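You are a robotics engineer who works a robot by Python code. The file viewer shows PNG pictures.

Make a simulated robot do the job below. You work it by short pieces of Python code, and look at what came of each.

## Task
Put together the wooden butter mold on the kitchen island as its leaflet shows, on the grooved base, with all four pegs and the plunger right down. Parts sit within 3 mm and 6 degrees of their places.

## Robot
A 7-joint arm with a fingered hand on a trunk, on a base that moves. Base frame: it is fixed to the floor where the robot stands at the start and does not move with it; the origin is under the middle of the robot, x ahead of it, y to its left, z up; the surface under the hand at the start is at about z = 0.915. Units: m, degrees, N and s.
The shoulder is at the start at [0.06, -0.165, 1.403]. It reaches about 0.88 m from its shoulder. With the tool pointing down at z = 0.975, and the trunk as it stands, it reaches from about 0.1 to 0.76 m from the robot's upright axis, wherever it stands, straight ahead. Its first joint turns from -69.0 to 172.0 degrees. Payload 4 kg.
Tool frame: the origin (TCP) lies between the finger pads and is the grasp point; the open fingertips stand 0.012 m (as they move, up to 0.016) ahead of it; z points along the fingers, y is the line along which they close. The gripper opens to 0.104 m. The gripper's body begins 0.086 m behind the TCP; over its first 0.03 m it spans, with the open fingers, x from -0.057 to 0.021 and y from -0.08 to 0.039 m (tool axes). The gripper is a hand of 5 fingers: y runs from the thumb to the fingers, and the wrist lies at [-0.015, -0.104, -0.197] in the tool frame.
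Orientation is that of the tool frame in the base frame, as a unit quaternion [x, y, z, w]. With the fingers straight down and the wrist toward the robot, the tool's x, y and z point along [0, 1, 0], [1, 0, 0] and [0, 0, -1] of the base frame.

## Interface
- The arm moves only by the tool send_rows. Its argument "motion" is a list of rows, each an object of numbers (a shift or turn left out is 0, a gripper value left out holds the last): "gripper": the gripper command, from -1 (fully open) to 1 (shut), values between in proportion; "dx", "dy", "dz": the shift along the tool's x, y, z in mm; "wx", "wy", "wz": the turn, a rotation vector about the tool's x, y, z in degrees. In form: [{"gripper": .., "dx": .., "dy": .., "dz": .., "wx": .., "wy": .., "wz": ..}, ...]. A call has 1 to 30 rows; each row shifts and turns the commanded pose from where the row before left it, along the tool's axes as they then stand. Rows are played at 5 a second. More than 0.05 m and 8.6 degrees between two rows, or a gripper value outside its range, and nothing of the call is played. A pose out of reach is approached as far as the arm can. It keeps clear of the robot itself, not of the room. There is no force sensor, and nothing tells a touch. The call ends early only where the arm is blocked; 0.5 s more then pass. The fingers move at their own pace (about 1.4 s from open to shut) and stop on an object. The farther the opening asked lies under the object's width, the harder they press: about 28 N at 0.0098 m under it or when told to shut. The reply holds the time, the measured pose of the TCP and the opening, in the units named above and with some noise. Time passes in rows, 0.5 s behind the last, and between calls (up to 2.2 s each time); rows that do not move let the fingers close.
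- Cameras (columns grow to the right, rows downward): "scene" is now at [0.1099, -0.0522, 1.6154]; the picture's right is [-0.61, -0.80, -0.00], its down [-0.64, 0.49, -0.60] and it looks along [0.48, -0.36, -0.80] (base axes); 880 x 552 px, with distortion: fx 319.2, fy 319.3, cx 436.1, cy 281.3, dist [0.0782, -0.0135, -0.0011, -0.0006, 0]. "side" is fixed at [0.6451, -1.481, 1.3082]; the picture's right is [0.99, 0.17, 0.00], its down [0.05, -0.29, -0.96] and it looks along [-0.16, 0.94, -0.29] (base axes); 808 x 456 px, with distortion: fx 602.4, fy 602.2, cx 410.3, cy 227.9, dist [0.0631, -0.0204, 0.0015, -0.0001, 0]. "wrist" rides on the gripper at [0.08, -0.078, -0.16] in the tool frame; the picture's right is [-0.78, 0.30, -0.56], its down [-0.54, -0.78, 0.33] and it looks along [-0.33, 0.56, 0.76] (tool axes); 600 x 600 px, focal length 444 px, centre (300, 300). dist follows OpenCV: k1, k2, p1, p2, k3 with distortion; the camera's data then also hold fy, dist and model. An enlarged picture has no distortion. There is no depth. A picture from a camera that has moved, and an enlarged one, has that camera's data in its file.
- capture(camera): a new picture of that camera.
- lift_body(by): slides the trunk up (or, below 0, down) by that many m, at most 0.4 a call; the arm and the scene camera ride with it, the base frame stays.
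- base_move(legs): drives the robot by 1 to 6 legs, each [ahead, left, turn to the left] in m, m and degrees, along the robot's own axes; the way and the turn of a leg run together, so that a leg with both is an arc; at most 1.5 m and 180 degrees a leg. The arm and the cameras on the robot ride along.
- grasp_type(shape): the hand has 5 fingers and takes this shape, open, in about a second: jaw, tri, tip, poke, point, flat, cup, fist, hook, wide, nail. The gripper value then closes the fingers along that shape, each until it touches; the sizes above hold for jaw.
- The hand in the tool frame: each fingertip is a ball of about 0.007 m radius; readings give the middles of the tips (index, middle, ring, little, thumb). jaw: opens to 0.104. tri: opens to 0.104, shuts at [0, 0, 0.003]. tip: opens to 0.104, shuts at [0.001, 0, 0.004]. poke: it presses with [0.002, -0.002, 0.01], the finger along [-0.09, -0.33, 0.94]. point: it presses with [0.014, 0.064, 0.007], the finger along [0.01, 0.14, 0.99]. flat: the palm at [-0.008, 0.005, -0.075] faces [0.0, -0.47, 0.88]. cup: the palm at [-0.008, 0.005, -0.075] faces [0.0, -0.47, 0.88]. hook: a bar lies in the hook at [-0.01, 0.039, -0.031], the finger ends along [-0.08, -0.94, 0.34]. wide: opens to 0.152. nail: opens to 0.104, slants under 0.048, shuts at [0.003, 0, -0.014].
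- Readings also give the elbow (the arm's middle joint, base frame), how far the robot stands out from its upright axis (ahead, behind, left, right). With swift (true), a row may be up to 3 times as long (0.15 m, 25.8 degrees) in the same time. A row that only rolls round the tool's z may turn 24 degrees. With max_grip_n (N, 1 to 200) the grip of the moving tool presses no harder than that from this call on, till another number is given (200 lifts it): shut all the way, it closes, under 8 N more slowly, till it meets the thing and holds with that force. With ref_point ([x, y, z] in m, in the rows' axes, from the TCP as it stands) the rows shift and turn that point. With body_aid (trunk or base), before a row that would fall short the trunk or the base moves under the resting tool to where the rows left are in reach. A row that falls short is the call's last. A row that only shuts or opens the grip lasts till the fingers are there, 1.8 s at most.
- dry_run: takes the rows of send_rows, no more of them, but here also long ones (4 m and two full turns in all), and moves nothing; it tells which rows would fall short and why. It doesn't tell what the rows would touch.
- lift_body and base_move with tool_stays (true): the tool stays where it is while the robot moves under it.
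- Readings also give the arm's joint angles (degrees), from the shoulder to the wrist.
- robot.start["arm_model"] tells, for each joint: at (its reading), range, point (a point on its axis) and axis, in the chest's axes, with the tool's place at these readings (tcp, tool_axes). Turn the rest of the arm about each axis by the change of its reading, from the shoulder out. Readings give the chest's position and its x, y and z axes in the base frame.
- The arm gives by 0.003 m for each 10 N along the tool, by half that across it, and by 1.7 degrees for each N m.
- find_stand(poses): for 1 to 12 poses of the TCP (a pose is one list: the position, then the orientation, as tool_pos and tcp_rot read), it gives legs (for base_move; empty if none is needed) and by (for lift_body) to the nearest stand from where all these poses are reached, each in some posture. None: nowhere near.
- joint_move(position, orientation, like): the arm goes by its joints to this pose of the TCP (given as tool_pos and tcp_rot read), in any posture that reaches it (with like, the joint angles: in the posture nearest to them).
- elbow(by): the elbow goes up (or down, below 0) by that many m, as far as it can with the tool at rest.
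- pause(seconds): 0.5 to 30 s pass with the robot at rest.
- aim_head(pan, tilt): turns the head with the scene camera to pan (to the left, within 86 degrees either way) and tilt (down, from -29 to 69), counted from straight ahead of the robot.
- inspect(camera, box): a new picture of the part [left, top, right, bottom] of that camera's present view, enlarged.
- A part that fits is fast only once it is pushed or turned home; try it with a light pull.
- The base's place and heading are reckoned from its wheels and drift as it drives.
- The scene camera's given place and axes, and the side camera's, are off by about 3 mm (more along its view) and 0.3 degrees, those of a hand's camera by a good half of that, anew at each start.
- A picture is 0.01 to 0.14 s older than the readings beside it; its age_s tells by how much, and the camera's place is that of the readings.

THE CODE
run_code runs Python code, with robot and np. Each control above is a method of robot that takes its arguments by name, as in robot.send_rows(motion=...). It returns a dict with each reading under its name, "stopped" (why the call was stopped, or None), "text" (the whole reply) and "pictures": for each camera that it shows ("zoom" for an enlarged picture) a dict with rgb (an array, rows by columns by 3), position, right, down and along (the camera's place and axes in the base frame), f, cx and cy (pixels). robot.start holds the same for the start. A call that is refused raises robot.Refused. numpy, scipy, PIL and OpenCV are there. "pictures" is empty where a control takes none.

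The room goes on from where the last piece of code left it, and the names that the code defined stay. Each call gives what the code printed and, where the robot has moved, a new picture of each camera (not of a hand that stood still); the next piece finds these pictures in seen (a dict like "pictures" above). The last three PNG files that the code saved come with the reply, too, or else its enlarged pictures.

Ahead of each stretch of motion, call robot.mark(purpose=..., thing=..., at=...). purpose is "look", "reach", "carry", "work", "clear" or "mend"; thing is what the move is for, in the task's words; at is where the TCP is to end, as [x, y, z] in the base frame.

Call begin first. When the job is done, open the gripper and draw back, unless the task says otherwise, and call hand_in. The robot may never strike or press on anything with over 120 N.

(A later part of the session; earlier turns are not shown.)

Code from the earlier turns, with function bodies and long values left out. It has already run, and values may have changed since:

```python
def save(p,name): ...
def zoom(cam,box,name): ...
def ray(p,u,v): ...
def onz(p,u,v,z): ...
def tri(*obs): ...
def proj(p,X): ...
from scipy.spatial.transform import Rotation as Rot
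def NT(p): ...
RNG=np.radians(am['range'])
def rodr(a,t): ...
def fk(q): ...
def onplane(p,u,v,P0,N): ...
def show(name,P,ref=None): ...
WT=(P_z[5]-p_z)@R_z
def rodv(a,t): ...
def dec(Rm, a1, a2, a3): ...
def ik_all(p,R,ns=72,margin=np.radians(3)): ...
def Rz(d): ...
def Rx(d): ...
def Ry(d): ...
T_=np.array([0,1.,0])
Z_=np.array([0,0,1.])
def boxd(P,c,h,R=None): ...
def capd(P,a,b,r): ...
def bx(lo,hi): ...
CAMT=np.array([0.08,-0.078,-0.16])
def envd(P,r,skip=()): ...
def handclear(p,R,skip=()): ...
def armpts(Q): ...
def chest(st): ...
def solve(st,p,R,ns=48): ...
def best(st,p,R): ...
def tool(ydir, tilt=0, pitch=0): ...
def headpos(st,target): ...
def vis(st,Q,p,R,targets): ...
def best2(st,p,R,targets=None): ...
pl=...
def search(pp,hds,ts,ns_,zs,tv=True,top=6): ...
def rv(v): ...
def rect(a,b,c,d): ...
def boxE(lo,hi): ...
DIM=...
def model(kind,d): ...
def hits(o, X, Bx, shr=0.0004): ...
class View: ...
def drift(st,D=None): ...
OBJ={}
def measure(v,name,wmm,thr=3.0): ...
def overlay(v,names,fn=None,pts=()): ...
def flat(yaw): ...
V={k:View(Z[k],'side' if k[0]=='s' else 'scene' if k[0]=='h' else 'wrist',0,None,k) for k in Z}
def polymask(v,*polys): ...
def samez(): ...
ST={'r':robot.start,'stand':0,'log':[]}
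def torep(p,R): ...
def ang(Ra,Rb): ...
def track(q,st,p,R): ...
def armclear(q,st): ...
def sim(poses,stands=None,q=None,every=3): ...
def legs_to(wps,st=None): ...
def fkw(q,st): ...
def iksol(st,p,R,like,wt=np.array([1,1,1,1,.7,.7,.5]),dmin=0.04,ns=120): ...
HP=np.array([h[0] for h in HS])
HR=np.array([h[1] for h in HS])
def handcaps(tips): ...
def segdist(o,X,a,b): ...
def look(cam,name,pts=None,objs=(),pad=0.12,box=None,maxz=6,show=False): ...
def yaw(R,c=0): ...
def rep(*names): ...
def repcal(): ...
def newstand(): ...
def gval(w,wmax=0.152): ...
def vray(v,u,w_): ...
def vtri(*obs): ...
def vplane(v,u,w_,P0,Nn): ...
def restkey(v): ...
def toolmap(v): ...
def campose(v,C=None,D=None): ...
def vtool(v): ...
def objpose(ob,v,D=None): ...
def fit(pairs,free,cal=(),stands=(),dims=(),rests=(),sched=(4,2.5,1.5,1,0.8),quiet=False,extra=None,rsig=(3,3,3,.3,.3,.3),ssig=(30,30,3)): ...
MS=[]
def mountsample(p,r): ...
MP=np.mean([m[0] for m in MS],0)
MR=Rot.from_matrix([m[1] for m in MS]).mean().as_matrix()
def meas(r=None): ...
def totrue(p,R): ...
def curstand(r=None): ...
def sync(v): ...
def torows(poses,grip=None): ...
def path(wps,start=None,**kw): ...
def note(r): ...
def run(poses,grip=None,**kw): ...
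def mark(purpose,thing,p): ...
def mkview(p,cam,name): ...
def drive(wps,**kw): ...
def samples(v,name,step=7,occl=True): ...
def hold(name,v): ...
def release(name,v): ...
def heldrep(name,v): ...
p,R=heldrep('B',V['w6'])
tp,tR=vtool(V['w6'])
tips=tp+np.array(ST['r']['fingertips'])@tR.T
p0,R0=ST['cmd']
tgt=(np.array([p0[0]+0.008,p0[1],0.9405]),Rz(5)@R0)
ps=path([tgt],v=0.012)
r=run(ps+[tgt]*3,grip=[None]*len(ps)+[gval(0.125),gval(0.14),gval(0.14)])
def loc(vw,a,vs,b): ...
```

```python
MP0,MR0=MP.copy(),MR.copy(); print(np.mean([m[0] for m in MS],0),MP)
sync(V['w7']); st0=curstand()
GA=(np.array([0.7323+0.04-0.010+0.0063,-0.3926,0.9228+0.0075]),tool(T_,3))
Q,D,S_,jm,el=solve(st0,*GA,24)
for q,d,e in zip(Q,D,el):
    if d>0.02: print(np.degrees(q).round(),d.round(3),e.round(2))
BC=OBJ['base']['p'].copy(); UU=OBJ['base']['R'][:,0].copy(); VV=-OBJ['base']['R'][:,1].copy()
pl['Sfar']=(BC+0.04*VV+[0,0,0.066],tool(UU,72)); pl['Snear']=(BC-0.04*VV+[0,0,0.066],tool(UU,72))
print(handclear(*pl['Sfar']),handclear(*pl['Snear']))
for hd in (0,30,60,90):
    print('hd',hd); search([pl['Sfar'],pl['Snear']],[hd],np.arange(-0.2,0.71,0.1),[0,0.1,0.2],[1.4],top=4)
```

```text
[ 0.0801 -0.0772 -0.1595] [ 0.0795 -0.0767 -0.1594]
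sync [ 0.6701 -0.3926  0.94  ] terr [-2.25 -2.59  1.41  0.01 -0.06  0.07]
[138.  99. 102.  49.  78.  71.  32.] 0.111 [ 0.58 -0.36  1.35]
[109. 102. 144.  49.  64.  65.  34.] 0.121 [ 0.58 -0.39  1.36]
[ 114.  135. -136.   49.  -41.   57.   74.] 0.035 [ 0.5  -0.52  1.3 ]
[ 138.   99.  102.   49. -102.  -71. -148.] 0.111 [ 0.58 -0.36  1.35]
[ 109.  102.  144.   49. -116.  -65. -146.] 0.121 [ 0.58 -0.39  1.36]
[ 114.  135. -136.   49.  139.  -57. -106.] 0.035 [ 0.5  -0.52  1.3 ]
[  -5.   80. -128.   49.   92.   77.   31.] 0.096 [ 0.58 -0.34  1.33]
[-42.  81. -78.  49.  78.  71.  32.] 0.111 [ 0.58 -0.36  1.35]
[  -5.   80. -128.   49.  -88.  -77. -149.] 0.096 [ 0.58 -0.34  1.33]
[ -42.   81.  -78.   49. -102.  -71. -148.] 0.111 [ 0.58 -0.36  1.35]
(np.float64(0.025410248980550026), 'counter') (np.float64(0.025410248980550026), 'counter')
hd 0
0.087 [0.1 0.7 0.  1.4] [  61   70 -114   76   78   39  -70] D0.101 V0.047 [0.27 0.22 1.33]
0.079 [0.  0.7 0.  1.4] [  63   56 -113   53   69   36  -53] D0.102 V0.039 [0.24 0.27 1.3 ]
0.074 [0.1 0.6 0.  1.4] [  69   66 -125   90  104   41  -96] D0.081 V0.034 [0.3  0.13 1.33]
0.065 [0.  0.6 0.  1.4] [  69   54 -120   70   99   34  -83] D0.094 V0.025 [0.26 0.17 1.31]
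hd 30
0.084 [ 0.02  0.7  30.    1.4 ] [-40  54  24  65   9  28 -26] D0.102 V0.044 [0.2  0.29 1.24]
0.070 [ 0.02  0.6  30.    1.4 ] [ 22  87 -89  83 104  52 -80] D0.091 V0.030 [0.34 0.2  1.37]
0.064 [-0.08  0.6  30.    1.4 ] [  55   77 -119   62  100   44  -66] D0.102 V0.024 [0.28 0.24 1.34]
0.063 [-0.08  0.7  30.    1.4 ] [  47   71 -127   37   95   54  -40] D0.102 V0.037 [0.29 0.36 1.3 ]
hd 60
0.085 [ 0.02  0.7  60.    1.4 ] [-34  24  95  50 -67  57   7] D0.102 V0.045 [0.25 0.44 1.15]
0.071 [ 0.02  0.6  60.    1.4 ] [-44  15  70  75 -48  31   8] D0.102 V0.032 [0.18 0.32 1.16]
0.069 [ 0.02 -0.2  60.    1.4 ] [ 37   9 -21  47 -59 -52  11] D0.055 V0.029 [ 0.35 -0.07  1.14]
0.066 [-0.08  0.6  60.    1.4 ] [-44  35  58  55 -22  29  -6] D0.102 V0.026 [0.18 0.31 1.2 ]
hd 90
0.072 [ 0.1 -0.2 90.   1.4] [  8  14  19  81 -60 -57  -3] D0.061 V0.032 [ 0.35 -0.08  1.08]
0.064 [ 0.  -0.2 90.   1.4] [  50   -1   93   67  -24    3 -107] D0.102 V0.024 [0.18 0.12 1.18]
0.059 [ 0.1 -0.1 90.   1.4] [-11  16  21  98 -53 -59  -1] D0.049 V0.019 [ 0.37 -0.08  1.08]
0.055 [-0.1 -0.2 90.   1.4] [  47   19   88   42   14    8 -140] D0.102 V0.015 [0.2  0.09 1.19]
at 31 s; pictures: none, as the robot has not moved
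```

```python
def jpath(qa,qb,st,n=6,lift=0.0,shift=np.zeros(3)):
    out=[]
    for s in np.linspace(0,1,n+1)[1:-1]:
        p,R=fkw(qa+(qb-qa)*s,st); out.append((p+(np.array([0,0,lift])+shift)*np.sin(np.pi*s),R))
    return out
def simq(poses,stands=None,q=None):
    q=np.radians(ST['r']['joint angles']) if q is None else q
    for i,(p,R) in enumerate(poses): q,e=track(q,stands[i] if isinstance(stands,list) else (stands or curstand()),p,R)
    return q
Wa=(ST['cmd'][0]+[0,0,0.04],ST['cmd'][1]); qa=simq(path([Wa]))
GA0=(GA[0]+[0,0,0.045],GA[1]); qb=iksol(st0,*GA0,[-10,85,-115,55,85,75,30]); print(np.degrees(qb))
mid=jpath(qa,qb,st0,6,0.035)
ps=path([Wa]+mid+[GA0],w=8.2); q=sim(ps,every=2)
```

```text
[-29.2521  88.4872 -99.1965  57.4423  84.6659  76.1869  29.639 ]
0 [ 0.67  -0.393  0.958] [  25   98 -104   75  -59   64  -56] e0.000 arm 0.068 shelfU hand 0.064 shelfU [ 0.59 -0.33  1.43]
2 [ 0.659 -0.395  0.986] [  25  102 -103   78  -55   67  -50] e0.000 arm 0.074 shelfU hand 0.070 shelfU [ 0.59 -0.34  1.45]
4 [ 0.645 -0.398  0.989] [  25  102 -106   78  -45   69  -42] e0.000 arm 0.090 shelfU hand 0.086 shelfU [ 0.59 -0.35  1.45]
6 [ 0.634 -0.398  0.992] [  25  103 -109   77  -35   70  -34] e0.000 arm 0.107 shelfU hand 0.076 strut [ 0.59 -0.35  1.45]
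8 [ 0.628 -0.396  0.995] [  25  103 -111   76  -25   71  -26] e0.000 arm 0.123 shelfU hand 0.057 strut [ 0.59 -0.35  1.45]
10 [ 0.627 -0.394  0.995] [  25  103 -114   75  -15   71  -18] e0.000 arm 0.141 shelfU hand 0.056 strut [ 0.59 -0.35  1.45]
12 [ 0.63  -0.39   0.994] [  26  103 -118   73   -4   71  -10] e0.000 arm 0.158 shelfU hand 0.065 strut [ 0.59 -0.35  1.45]
14 [ 0.637 -0.387  0.991] [  26  102 -121   72    7   70   -3] e0.000 arm 0.175 leaflet hand 0.068 strut [ 0.59 -0.35  1.45]
16 [ 0.652 -0.384  0.986] [  27  101 -126   70   18   70    4] e0.000 arm 0.177 leaflet hand 0.085 strut [ 0.59 -0.35  1.44]
18 [ 0.671 -0.383  0.98 ] [  27   99 -133   67   32   70   10] e0.000 arm 0.175 leaflet hand 0.112 strut [ 0.59 -0.35  1.43]
20 [ 0.697 -0.383  0.974] [  28   97 -140   64   48   71   16] e0.000 arm 0.166 leaflet hand 0.137 leaflet [ 0.59 -0.34  1.42]
22 [ 0.729 -0.385  0.974] [  27   93 -147   61   65   73   22] e0.000 arm 0.155 leaflet hand 0.135 leaflet [ 0.59 -0.34  1.4 ]
24 [ 0.762 -0.391  0.975] [  17   88 -147   58   85   78   28] e0.000 arm 0.137 leaflet hand 0.140 leaflet [ 0.59 -0.33  1.38]
25 [ 0.769 -0.393  0.975] [  15   87 -147   57   88   78   30] e0.000 arm 0.133 leaflet hand 0.142 leaflet [ 0.59 -0.33  1.37]
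at 31 s; pictures: none, as the robot has not moved
```

```python
def objclear(P,r,skip=()):
    D={'tray':(boxd(P,*bx([0.574,-0.688,0.915],[0.878,-0.266,0.9228]))-r).min(),'block':(boxd(P,*bx([0.592,-0.672,0.92],[0.624,-0.514,0.963]))-r).min()}
    for k,o in OBJ.items():
        if k in skip or o.get('held') or o.get('gone'): continue
        L=(P-o['p'])@o['R']; D[k]=min((boxd(L,(lo+hi)/2,(hi-lo)/2)-r).min() for lo,hi in model(o['kind'],DIM)[1])
    k=min(D,key=D.get); return D[k],k
def handpts(tips=None):
    P=[];r=[]
    for a,b,rr in handcaps(tips or ST['r']['fingertips']):
        for s in (0,.33,.66,1): P.append(a+(b-a)*s); r.append(rr-0.002 if s else min(rr-0.002,0.0075) if rr<0.012 else rr-0.002)
    return np.r_[np.array(P),HP[:5]],np.r_[r,HR[:5]]
def chk(poses,tips=None,skip=(),held=None):
    P,r=handpts(tips); out=[]
    if held:
        o=OBJ[held];E=model(o['kind'],DIM)[0].reshape(-1,3); P=np.r_[P,o['p']+E@o['R'].T]; r=np.r_[r,np.zeros(len(E))]
    for i,(p,R) in enumerate(poses):
        X=p+P@R.T; a=objclear(X,r,skip); D=envd(X,r); k=min(D,key=D.get); out.append('%d:%s%.0f'%((i,a[1],a[0]*1e3) if a[0]<D[k] else (i,k,D[k]*1e3)))
    print(' '.join(out))
for i in range(4): OBJ['k%d'%i]=dict(kind='peg',p=np.array([0.6075,-0.534-0.04*i,0.963]),R=Rz(90))
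DIM.update(kX=5.3,kY=7)
chk(ps)
mark('reach','side board',GA[0])
r=run(ps,grip=gval(0.136)); print(r['fingertips'])
def locate(objs,free={},sched=(5,3,2,1.2,0.8),name=None,rsig=(4,4,4,.4,.4,.4),extra_pairs=(),stands=()):
    n=name or 'w%d'%len(V); vs=[look('wrist',n+'_%d'%i,objs=[o]) for i,o in enumerate(objs)]
    prs=[(v,o) for v,o in zip(vs,objs)]+list(extra_pairs)
    fit(prs,free,rests=[vs[0]],sched=sched,rsig=rsig,stands=stands); return vs
vs=locate(['A','B'],{'B':[1,1,0,0,0,1]}); sync(vs[0]); rep('B'); overlay(vs[0],['A','B'],'o1.png')
```

```text
0:B19 1:B45 2:B46 3:B46 4:B46 5:B46 6:B46 7:B47 8:A48 9:strut44 10:strut39 11:strut38 12:strut40 13:strut43 14:strut46 15:A48 16:A47 17:A46 18:B41 19:B36 20:B33 21:B34 22:A33 23:A35 24:A37 25:A40
t 36.8 stop None tcp [ 0.766  -0.3918  0.9759] err mm [-2.6  0.8  0.6] deg [0.37 0.15 0.  ] w 0.136
   q [6.9, 89.6, -135.9, 59.8, 85.6, 76.7, 28.4] arm 0.140 leaflet elbow [ 0.592 -0.329  1.383] stand [ 0.086 -0.376 90.004  1.401]
[[0.0066, 0.0746, -0.0068], [-0.0109, 0.0749, -0.0057], [-0.0279, 0.0757, -0.0102], [-0.0429, 0.0688, -0.0293], [0.0004, -0.0756, -0.0073]]
w38_0/A:258,0.08 w38_1/B:129,0.07
sync [ 0.7694 -0.3906  0.9751] terr [ 1.11 -1.28  0.69  0.09 -0.08  0.07]
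B [ 0.6409 -0.3919  0.9307] yaw 79.68
at 37 s; pictures: scene, wrist, side, o1.png
```

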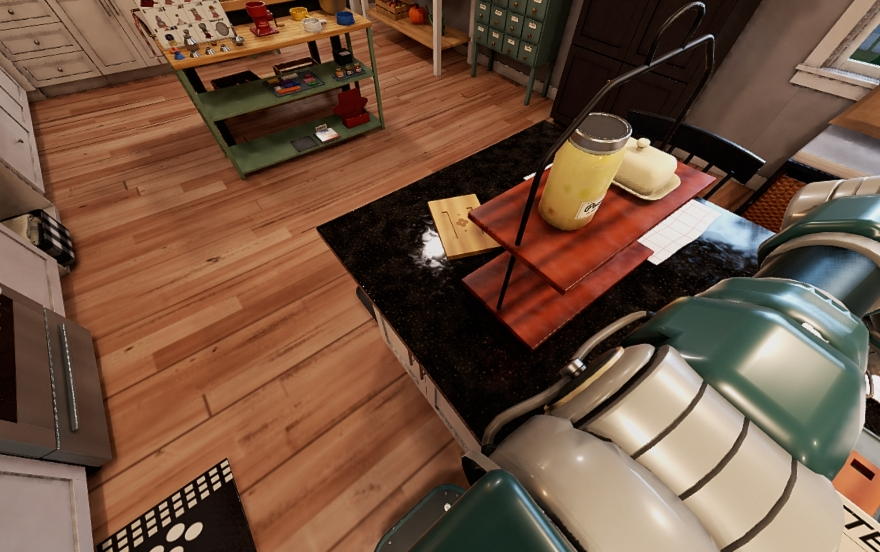

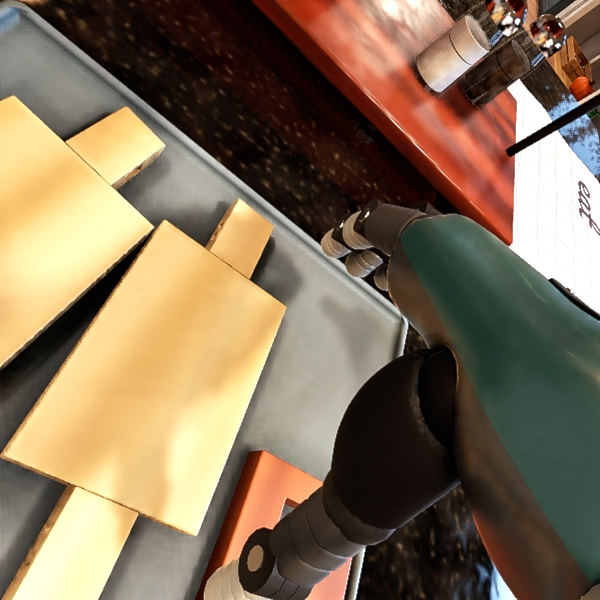

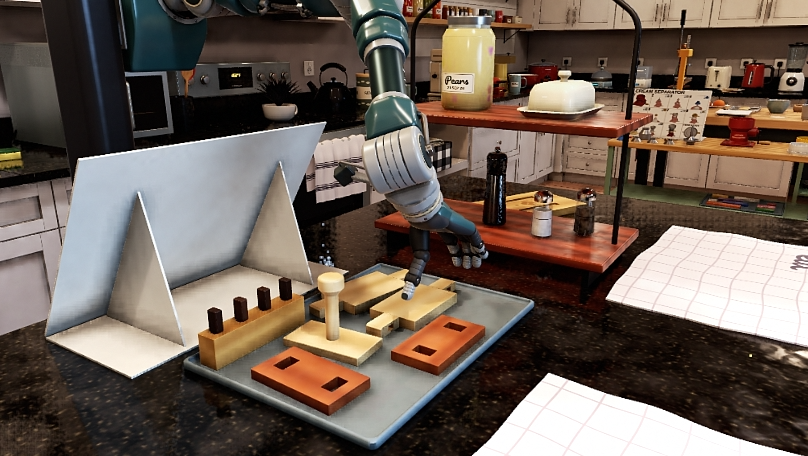

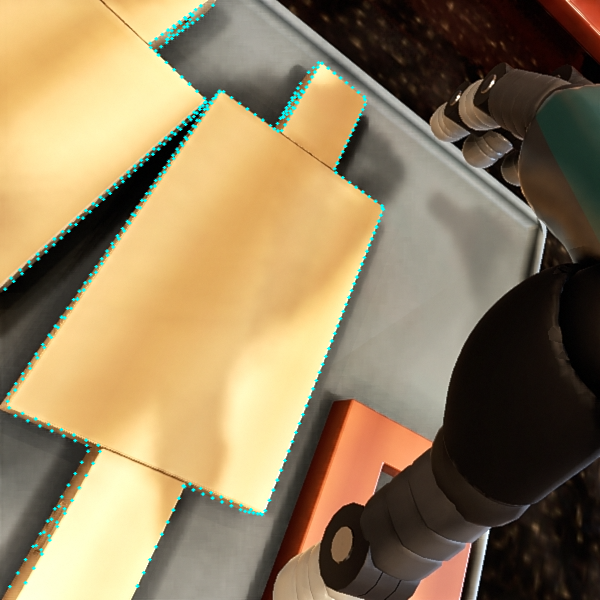

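```python
TRAY=0.9228
def sidegrasp(name,alpha=5,din=10.5,dth=11.5,hz=6.8):
    o=OBJ[name]; ax=o['R'][:,0]*np.sign(o['R'][1,0]); out=np.cross(ax,Z_)     # ax: toward +t, out: far edge
    R=tool(ax,alpha,-0.5); ti,tt_=np.array([6.5,66.5,-2.3])/1e3,np.array([-0.3,-63.5,-0.3])/1e3
    for _ in range(3):
        e=((R@ti-R@tt_)@out-(dth-din)/1e3); R=Rz(np.degrees(e/0.13))@R
    p=o['p']+out*(0.04-din/1e3-(R@ti)@out)-ax*((R@ti+R@tt_)@ax/2-0.0005); p[2]=TRAY+hz/1e3
    return p,R
GA=sidegrasp('A'); print(GA)
r=run(path([(GA[0]+[0,0,0.015],GA[1]),GA],v=0.012),grip=gval(0.134))
vs=locate(['A','B'],sched=(3,2,1)); tp,tR=vtool(vs[0]); print('off',(tp-GA[0])*1e3); tips=tp+np.array(r['fingertips'])@tR.T; print(((tips-OBJ['A']['p'])*1000).round(1))
overlay(vs[0],['A','B'],'o1.png',tips); overlay(look('side','s8',objs=['A']),['A'],'o2.png',tips)
```

```text
(array([ 0.7644, -0.3938,  0.9296]), array([[-0.9944,  0.0609,  0.0865],
       [ 0.0599,  0.9981, -0.0139],
       [-0.0872, -0.0087, -0.9962]]))
t 38.3 stop None tcp [ 0.7661 -0.3958  0.9294] err mm [ 1.7 -2.  -0.2] deg [-0.11  0.04  0.34] w 0.1332
   q [-3.7, 84.3, -125.2, 58.3, 91.5, 72.3, 26.0] arm 0.114 leaflet elbow [ 0.588 -0.332  1.352] stand [ 0.086 -0.376 90.004  1.401]
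w40_0/A:236,0.09 w40_1/B:134,0.10
off [ 0.3313 -1.2809 -0.1601]
[[ 30.3  71.5   4. ]
 [ 47.2  70.3   4.1]
 [ 62.8  71.7   9.5]
 [ 76.7  65.4  30.7]
 [ 29.6 -76.3   7.6]]
at 38 s; pictures: scene, wrist, side, o1.png, o2.png
```

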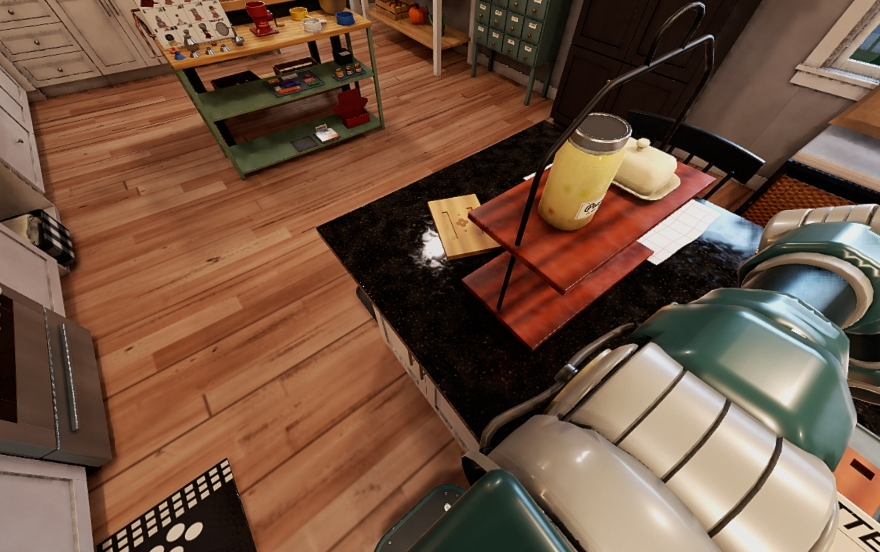

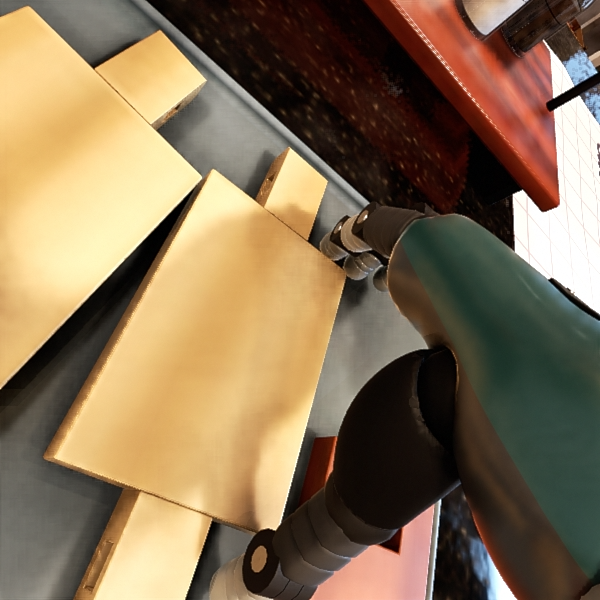

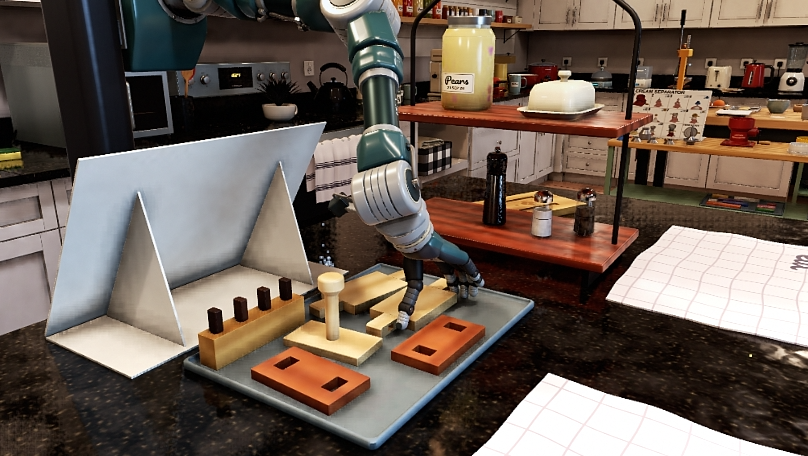

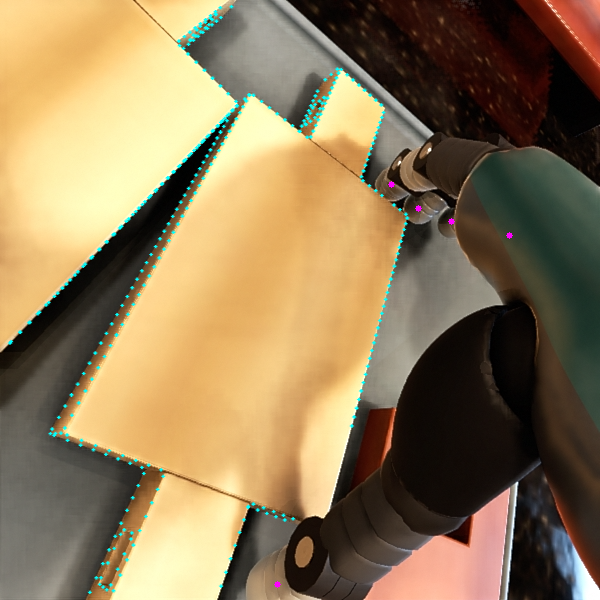

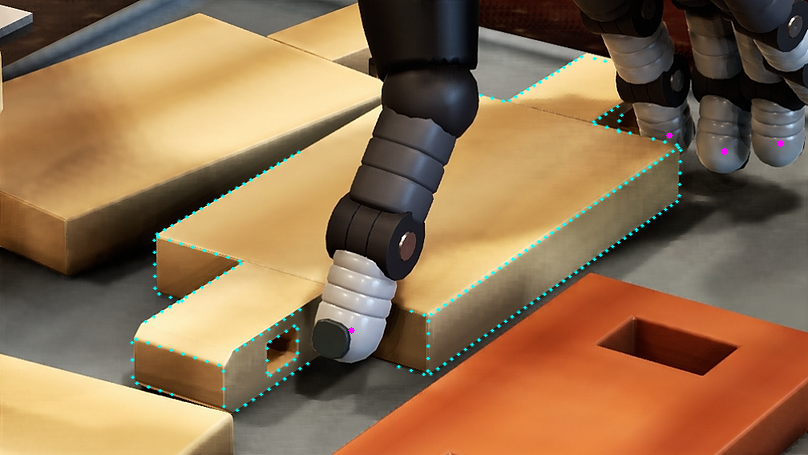

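```python
sync(vs[0]); G2=(GA[0]+[0,0.0003,0.0002],GA[1])
r=run([G2]*6,grip=[gval(0.127),gval(0.12),gval(0.108),gval(0.108),gval(0.108),gval(0.108)],max_grip_n=18); print(r['fingertips'])
sv=look('side','s9',objs=['A'])
vs=locate(['A','B'],{'A':[2,2,0.5,.5,.5,2]},sched=(3,2,1),extra_pairs=[(sv,'A')]); tp,tR=vtool(vs[0]); print('off',(tp-GA[0])*1e3); rep('A')
tips=tp+np.array(r['fingertips'])@tR.T; print(((tips-OBJ['A']['p'])*1000).round(1))
overlay(vs[0],['A','B'],'o1.png',tips); overlay(sv,['A'],'o2.png',tips)
```

```text
sync [ 0.7647 -0.3951  0.9294] terr [-0.16 -0.51  0.75 -0.12  0.01  0.04]
t 40.2 stop None tcp [ 0.7624 -0.3931  0.9316] err mm [-2.   0.4  1.8] deg [-0.   -0.15 -0.16] w 0.1163
   q [-3.4, 84.7, -124.9, 59.0, 91.8, 72.0, 25.6] arm 0.115 leaflet elbow [ 0.589 -0.331  1.354] stand [ 0.086 -0.376 90.004  1.401]
[[0.0072, 0.0681, -0.0033], [-0.0117, 0.0592, 0.0013], [-0.0261, 0.0611, 0.0], [-0.0427, 0.0583, -0.0202], [-0.0009, -0.0619, -0.0008]]
w44_0/A:214,0.05 w44_1/B:134,0.10 s9/A:214,0.10
off [-0.1544  1.0923  0.9224]
A [ 0.7319 -0.3905  0.9306] yaw 90.44
[[ 29.4  66.3   2.2]
 [ 48.   56.1  -0.7]
 [ 62.3  57.1   1.9]
 [ 76.8  53.4  23.5]
 [ 29.1 -64.    1. ]]
at 40 s; pictures: scene, wrist, side, o1.png, o2.png
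```

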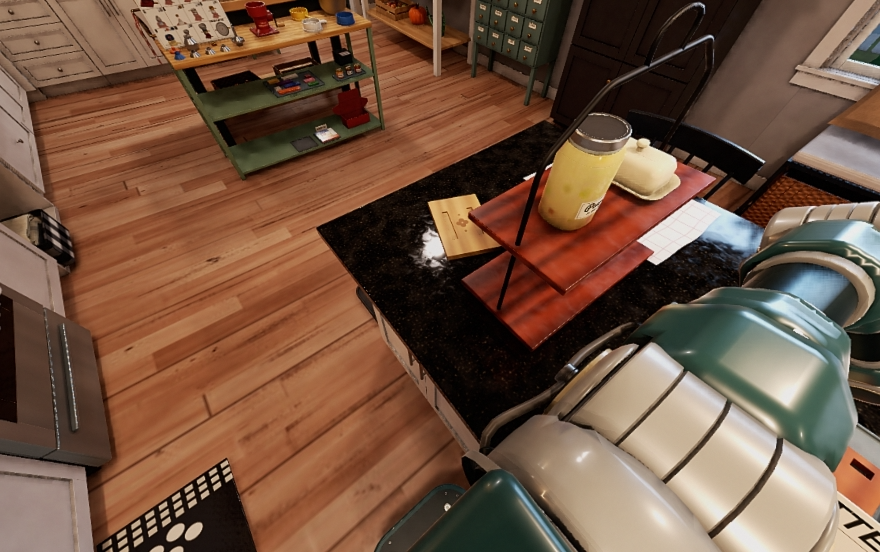

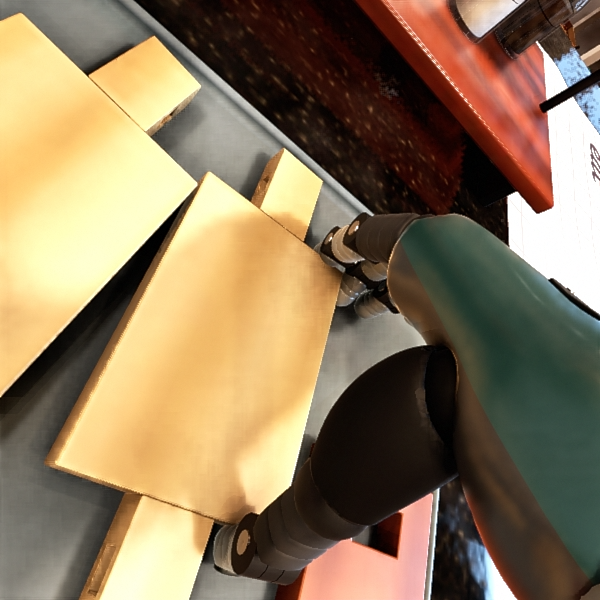

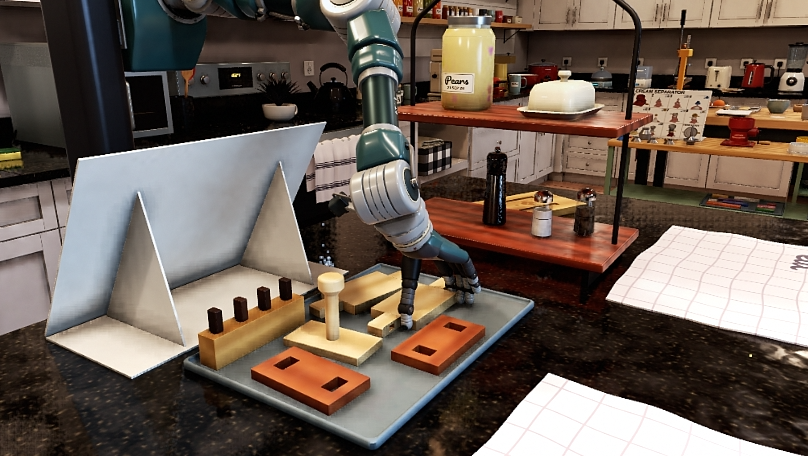

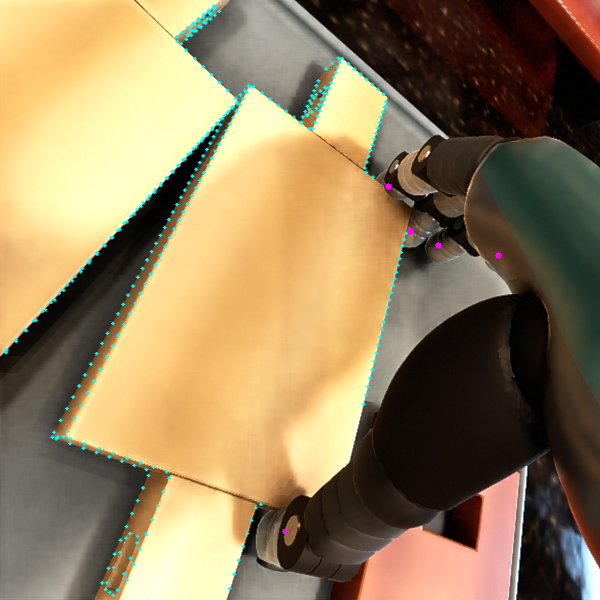

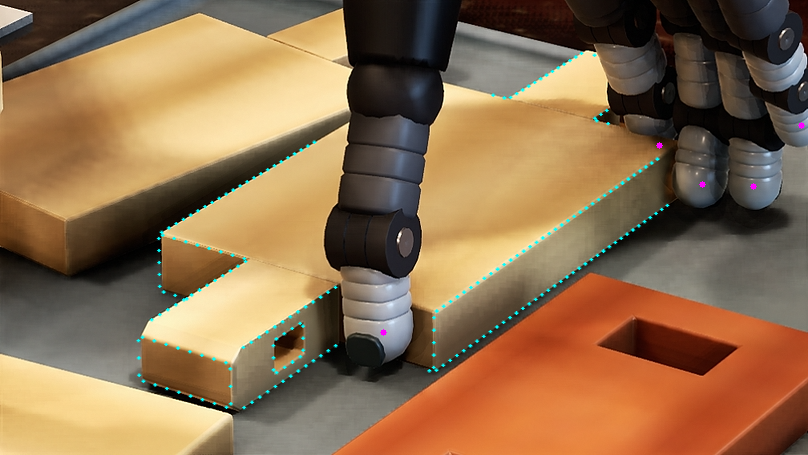

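```python
hold('A',vs[0]); sync(vs[0]); p0,R0=ST['cmd']; piv=np.array([0.692,p0[1],TRAY])
def arc(th,sh): Rr=Ry(-th); return piv+Rr@(p0-piv)+np.array(sh),Rr@R0
wps=[arc(10,[0.004,0,0.001]),arc(22,[0.009,0,0.002]),arc(34,[0.013,0,0.008]),arc(42,[0.014,0,0.03])]
ps=path(wps,v=0.012,w=5); sim(ps); chk(ps,held='A')
mark('carry','side board',wps[-1][0])
r=run(ps); print(r['fingertips'])
sv=look('side','s10',objs=['A'],show=True); wv=look('wrist','w10',objs=['A'],show=True)
```

```text
sync [ 0.7642 -0.3927  0.9305] terr [ 1.73 -0.15 -0.33  0.11  0.02 -0.08]
0 [ 0.765 -0.393  0.934] [  -3   85 -125   60   93   71   23] e0.000 arm 0.117 leaflet hand 0.141 leaflet [ 0.59 -0.33  1.36]
3 [ 0.766 -0.393  0.952] [  -1   91 -123   75  104   69    0] e0.000 arm 0.126 leaflet hand 0.118 leaflet [ 0.59 -0.33  1.39]
6 [ 0.762 -0.393  0.972] [   0   93 -122   86  118   74  -22] e0.000 arm 0.087 leaflet hand 0.089 leaflet [ 0.59 -0.33  1.4 ]
9 [ 0.755 -0.393  1.003] [   0   96 -122   94  125   81  -35] e0.000 arm 0.055 leaflet hand 0.054 leaflet [ 0.59 -0.33  1.42]
10 [ 0.755 -0.393  1.007] [   0   96 -122   95  125   82  -36] e0.000 arm 0.053 leaflet hand 0.051 leaflet [ 0.59 -0.33  1.42]
0:tray0 1:tray1 2:tray1 3:tray1 4:tray2 5:tray3 6:tray5 7:tray11 8:B18 9:B21 10:B23
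t 42.9 stop None tcp [ 0.7551 -0.3916  1.007 ] err mm [0.5 1.1 0.1] deg [-0.1  -0.17 -0.01] w 0.1138
   q [-1.1, 96.4, -120.6, 96.0, 125.7, 82.6, -37.4] arm 0.047 leaflet elbow [ 0.591 -0.327  1.422] stand [ 0.086 -0.376 90.004  1.401]
[[0.0074, 0.067, -0.0011], [-0.011, 0.0601, 0.002], [-0.0271, 0.059, -0.0003], [-0.0436, 0.056, -0.0183], [0.0002, -0.0642, -0.0016]]
at 43 s; pictures: scene, wrist, side, s10.png, w10.png
```

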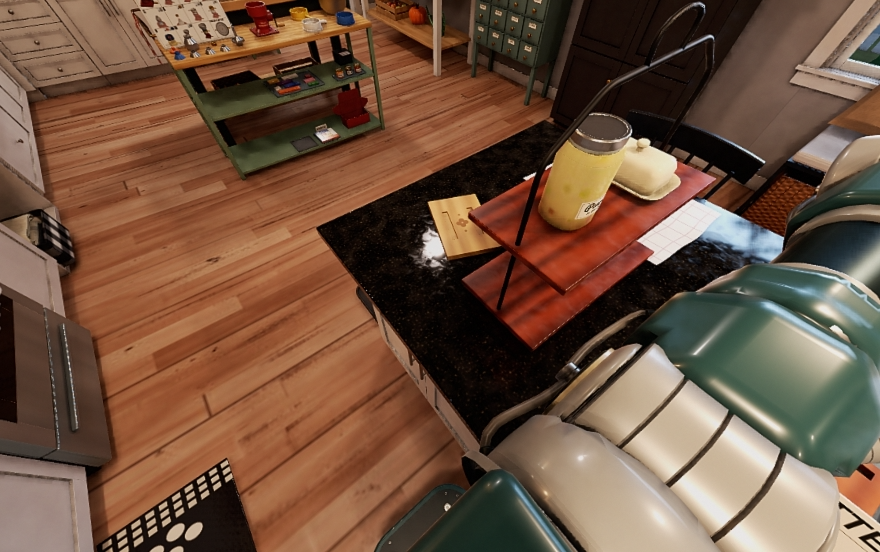

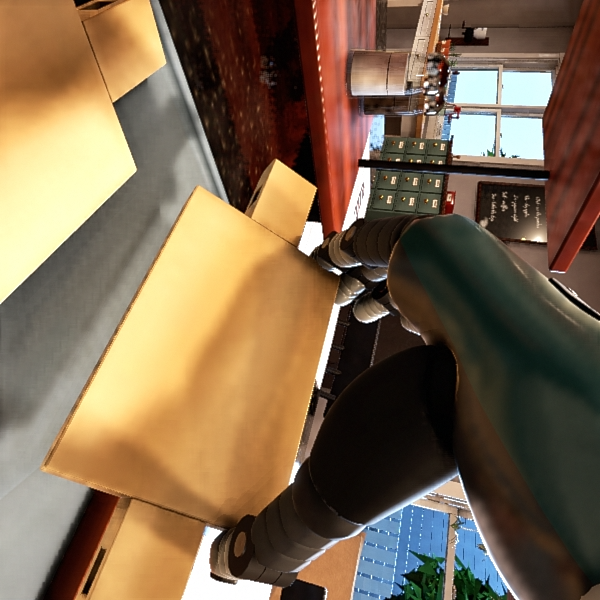

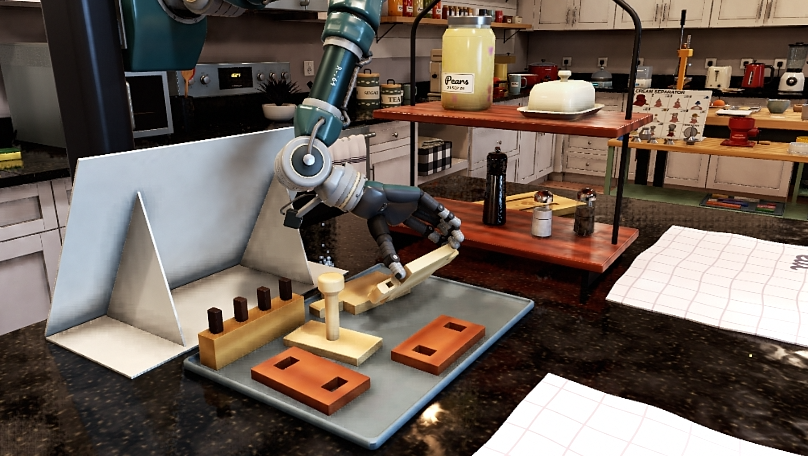

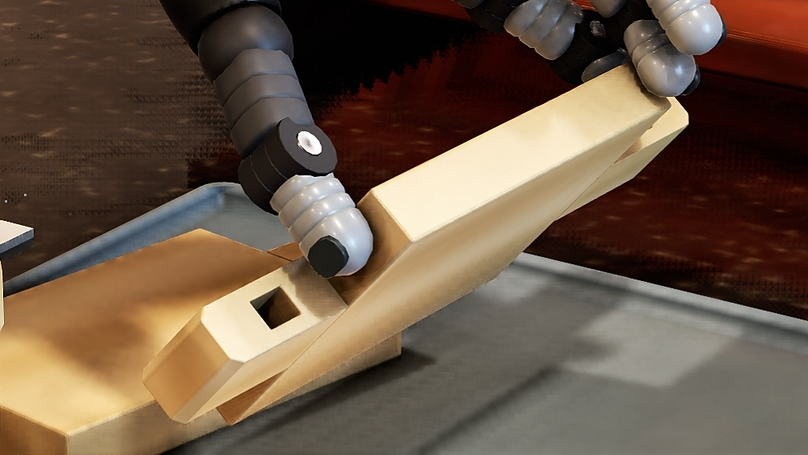

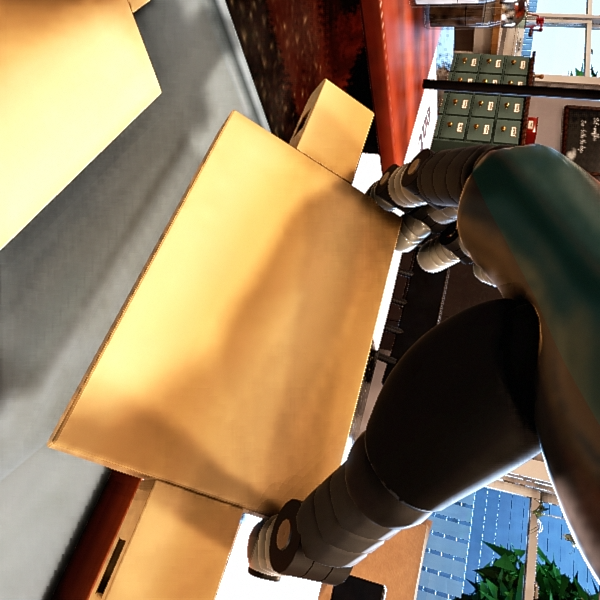

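```python
def inhand(name,v,ref=None):
    o=OBJ[name]; tips=np.array(v.tips); print(name,'p',(o['p']*1e3).round(1),'rel rot',None if ref is None else np.degrees(Rot.from_matrix(o['R']@ref.T).as_rotvec()).round(2),'tips in part',((tips[[0,1,4]]-o['p'])@o['R']*1e3).round(1).tolist())
RA0=OBJ['A']['R'].copy(); inhand('A',vs[0],RA0)
wb=look('wrist','w10b',objs=['B'])
fit([(wv,'A'),(sv,'A'),(wb,'B')],{'A':[5,5,5,5,8,5]},rests=[wv],sched=(6,4,2.5,1.5,1),rsig=(2,2,2,.2,.2,.2)); inhand('A',wv,RA0); heldrep('A',wv); sync(wv)
overlay(wv,['A','B'],'o1.png'); overlay(sv,['A','B'],'o2.png')
```

```text
A p [32.3  0.  -3. ] rel rot [0. 0. 0.] tips in part [[66.1, 2.1, 29.9], [55.8, -0.8, 48.4], [-64.2, 1.1, 28.6]]
w10/A:214,0.17 s10/A:252,0.09 w10b/B:63,0.03
A p [32.1 -1.4  1.7] rel rot [ 0.39 -6.08  0.47] tips in part [[66.7, 2.3, 29.1], [58.6, -1.1, 46.9], [-64.7, 2.7, 27.8]]
A in tool [32.1 -1.4  1.7] world [ 0.7349 -0.3914  0.9834] X [ 0.0065  0.9999 -0.0123] Z [0.6633 0.0049 0.7483]
sync [ 0.7554 -0.392   1.0081] terr [ 2.11 -0.63  0.84 -0.04 -0.12  0.08]
at 43 s; pictures: o1.png, o2.png
```

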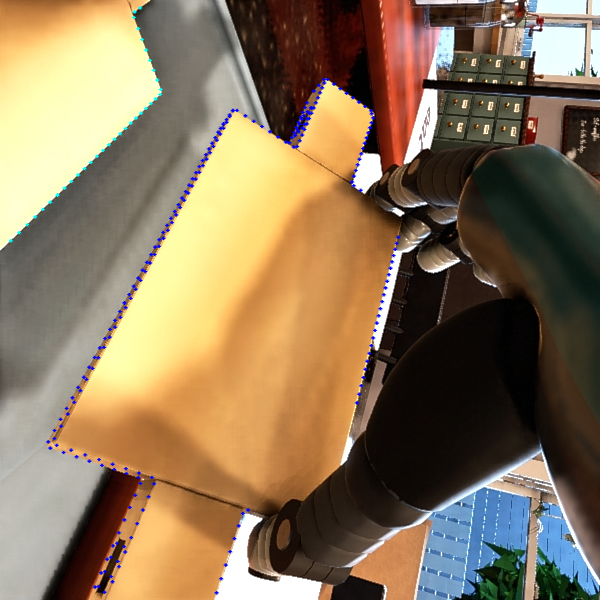

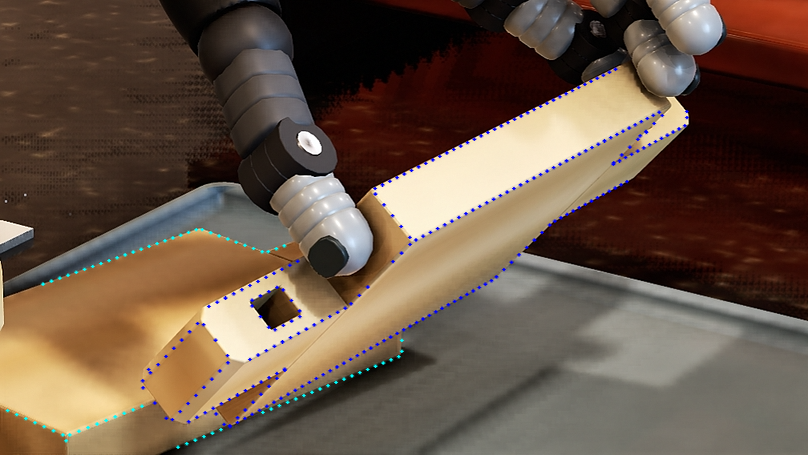

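```python
def placepose(name,p,R):
    o=OBJ[name]; Rt=R@o['R'].T; return p-Rt@o['p'],Rt
RB=OBJ['base']['R']
def sideplace(name,sv,lean=0,dz=0):
    # board in groove sv (+1 far, -1 near); lean: top leans away from the robot, about the bottom edge
    Rr=rv(np.radians(lean)*UU); foot=BC+sv*0.04*VV+[0,0,-0.005+dz]
    R=RB if OBJ[name]['R'][1,0]>0 else RB@Rz(180)
    return placepose(name,foot+Rr@np.array([0,0,0.04]),Rr@R)
PF=sideplace('A',1,13,0.002); print(PF, 'cam',PF[0]+PF[1]@CAMT,'wrist',PF[0]+PF[1]@WT)
st0=curstand()
C1=(np.array([0.745,-0.392,1.13]),ST['cmd'][1]); C2=(np.array([0.70,-0.36,1.27]),tool(Rz(-12)@T_,58))
ps1=path([C1,C2]); q1=sim(ps1,every=2); chk(ps1,held='A')
def vis1(q,st,p,R,X):
    c,Rc=chest(st);P,r,_=armpts(q[None]);h=headpos(st,X); Ph,rh=handpts()
    return min((capd(c+P[0]@Rc.T,h,X,0)-r).min(),(capd(p+Ph@R.T,h,X,0)-rh).min())
for hd,n,t in [(90,-0.13,0.1),(90,-0.13,0.25),(90,-0.13,0.4),(90,0,0.5),(60,-0.1,0.4),(60,-0.05,0.55),(30,-0.1,0.5),(30,-0.02,0.65),(0,0,0.65)]:
    st=(n,t,hd,1.401); c0=fkw(q1,st); pre=(PF[0]+[0,0,0.04],PF[1]); ps=path([pre,PF],start=c0); q=q1; mn=9;jm=99
    for p,R in ps: q,e=track(q,st,p,R); mn=min(mn,armclear(q,st)[0],handclear(p,R,('counter',))[0]); jm=min(jm,np.degrees(np.minimum(q-RNG[:,0],RNG[:,1]-q)).min())
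    print((hd,n,t),c0[0].round(2),np.degrees(q).round().astype(int),'e%.3f clr %.3f jm %.0f'%(e,mn,jm),[round(vis1(q,st,*PF,BC+0.04*VV+s*UU*0.06),3) for s in (-1,0,1)],len(ps))
```

```text
(array([0.6896, 0.24  , 1.0015]), array([[-0.1977,  0.4014,  0.8943],
       [ 0.1539,  0.9137, -0.3761],
       [-0.9681,  0.0633, -0.2424]])) cam [0.4993 0.2412 0.9579] wrist [0.4741 0.2165 1.0572]
0 [ 0.755 -0.392  1.025] [  -1   99 -120   97  124   82  -36] e0.000 arm 0.051 leaflet hand 0.047 leaflet [ 0.59 -0.33  1.44]
2 [ 0.75  -0.392  1.093] [  -3  110 -120  105  118   82  -35] e0.000 arm 0.057 leaflet hand 0.037 leaflet [ 0.58 -0.32  1.5 ]
4 [ 0.738 -0.389  1.166] [  -7  122 -120  114  114   81  -32] e0.000 arm 0.094 leaflet hand 0.022 leaflet [ 0.55 -0.31  1.57]
6 [ 0.716 -0.372  1.234] [ -11  135 -116  127  118   79  -36] e0.000 arm 0.127 leaflet hand 0.051 leaflet [ 0.5  -0.28  1.63]
8 [ 0.7  -0.36  1.27] [ -14  143 -114  134  123   78  -39] e0.000 arm 0.146 leaflet hand 0.072 leaflet [ 0.47 -0.26  1.66]
0:P33 1:P33 2:leaflet37 3:leaflet21 4:leaflet22 5:leaflet35 6:leaflet51 7:leaflet65 8:leaflet72
(90, -0.13, 0.1) [0.48 0.12 1.27] [ -6  86 -73  71 164  64 -85] e0.005 clr 0.054 jm 0 [np.float64(-0.052), np.float64(-0.041), np.float64(-0.017)] 12
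(90, -0.13, 0.25) [0.48 0.27 1.27] [  -6   84 -101   70  164   71  -58] e0.000 clr 0.072 jm 0 [np.float64(-0.034), np.float64(-0.038), np.float64(-0.06)] 11
(90, -0.13, 0.4) [0.48 0.42 1.27] [ -29   72 -100   53  164   74  -37] e0.009 clr 0.078 jm 0 [np.float64(-0.041), np.float64(-0.036), np.float64(-0.038)] 13
(90, 0, 0.5) [0.61 0.52 1.27] [-44  64 -92  66 164  95 -35] e0.001 clr 0.079 jm 0 [np.float64(-0.038), np.float64(-0.03), np.float64(-0.023)] 13
(60, -0.1, 0.4) [0.44 0.11 1.27] [-17  86 -59  74 132  63 -80] e0.000 clr 0.069 jm 4 [np.float64(-0.038), np.float64(-0.015), np.float64(0.0)] 13
(60, -0.05, 0.55) [0.49 0.26 1.27] [  -5   84 -101   65  135   79  -55] e0.000 clr 0.077 jm 6 [np.float64(-0.056), np.float64(-0.047), np.float64(-0.022)] 11
(30, -0.1, 0.5) [ 0.22 -0.02  1.27] [-66 129 -10  78 142  74 -64] e0.300 clr 0.065 jm 0 [np.float64(-0.045), np.float64(-0.008), np.float64(0.008)] 19
(30, -0.02, 0.65) [0.3  0.13 1.27] [-18  74 -30  60  75  43 -61] e0.000 clr 0.076 jm 3 [np.float64(-0.022), np.float64(-0.009), np.float64(0.019)] 16
(0, 0, 0.65) [0.02 0.04 1.27] [-66 143   0  76 125  72 -66] e0.329 clr 0.076 jm 0 [np.float64(-0.023), np.float64(-0.011), np.float64(0.017)] 23
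at 43 s; pictures: none, as the robot has not moved
```

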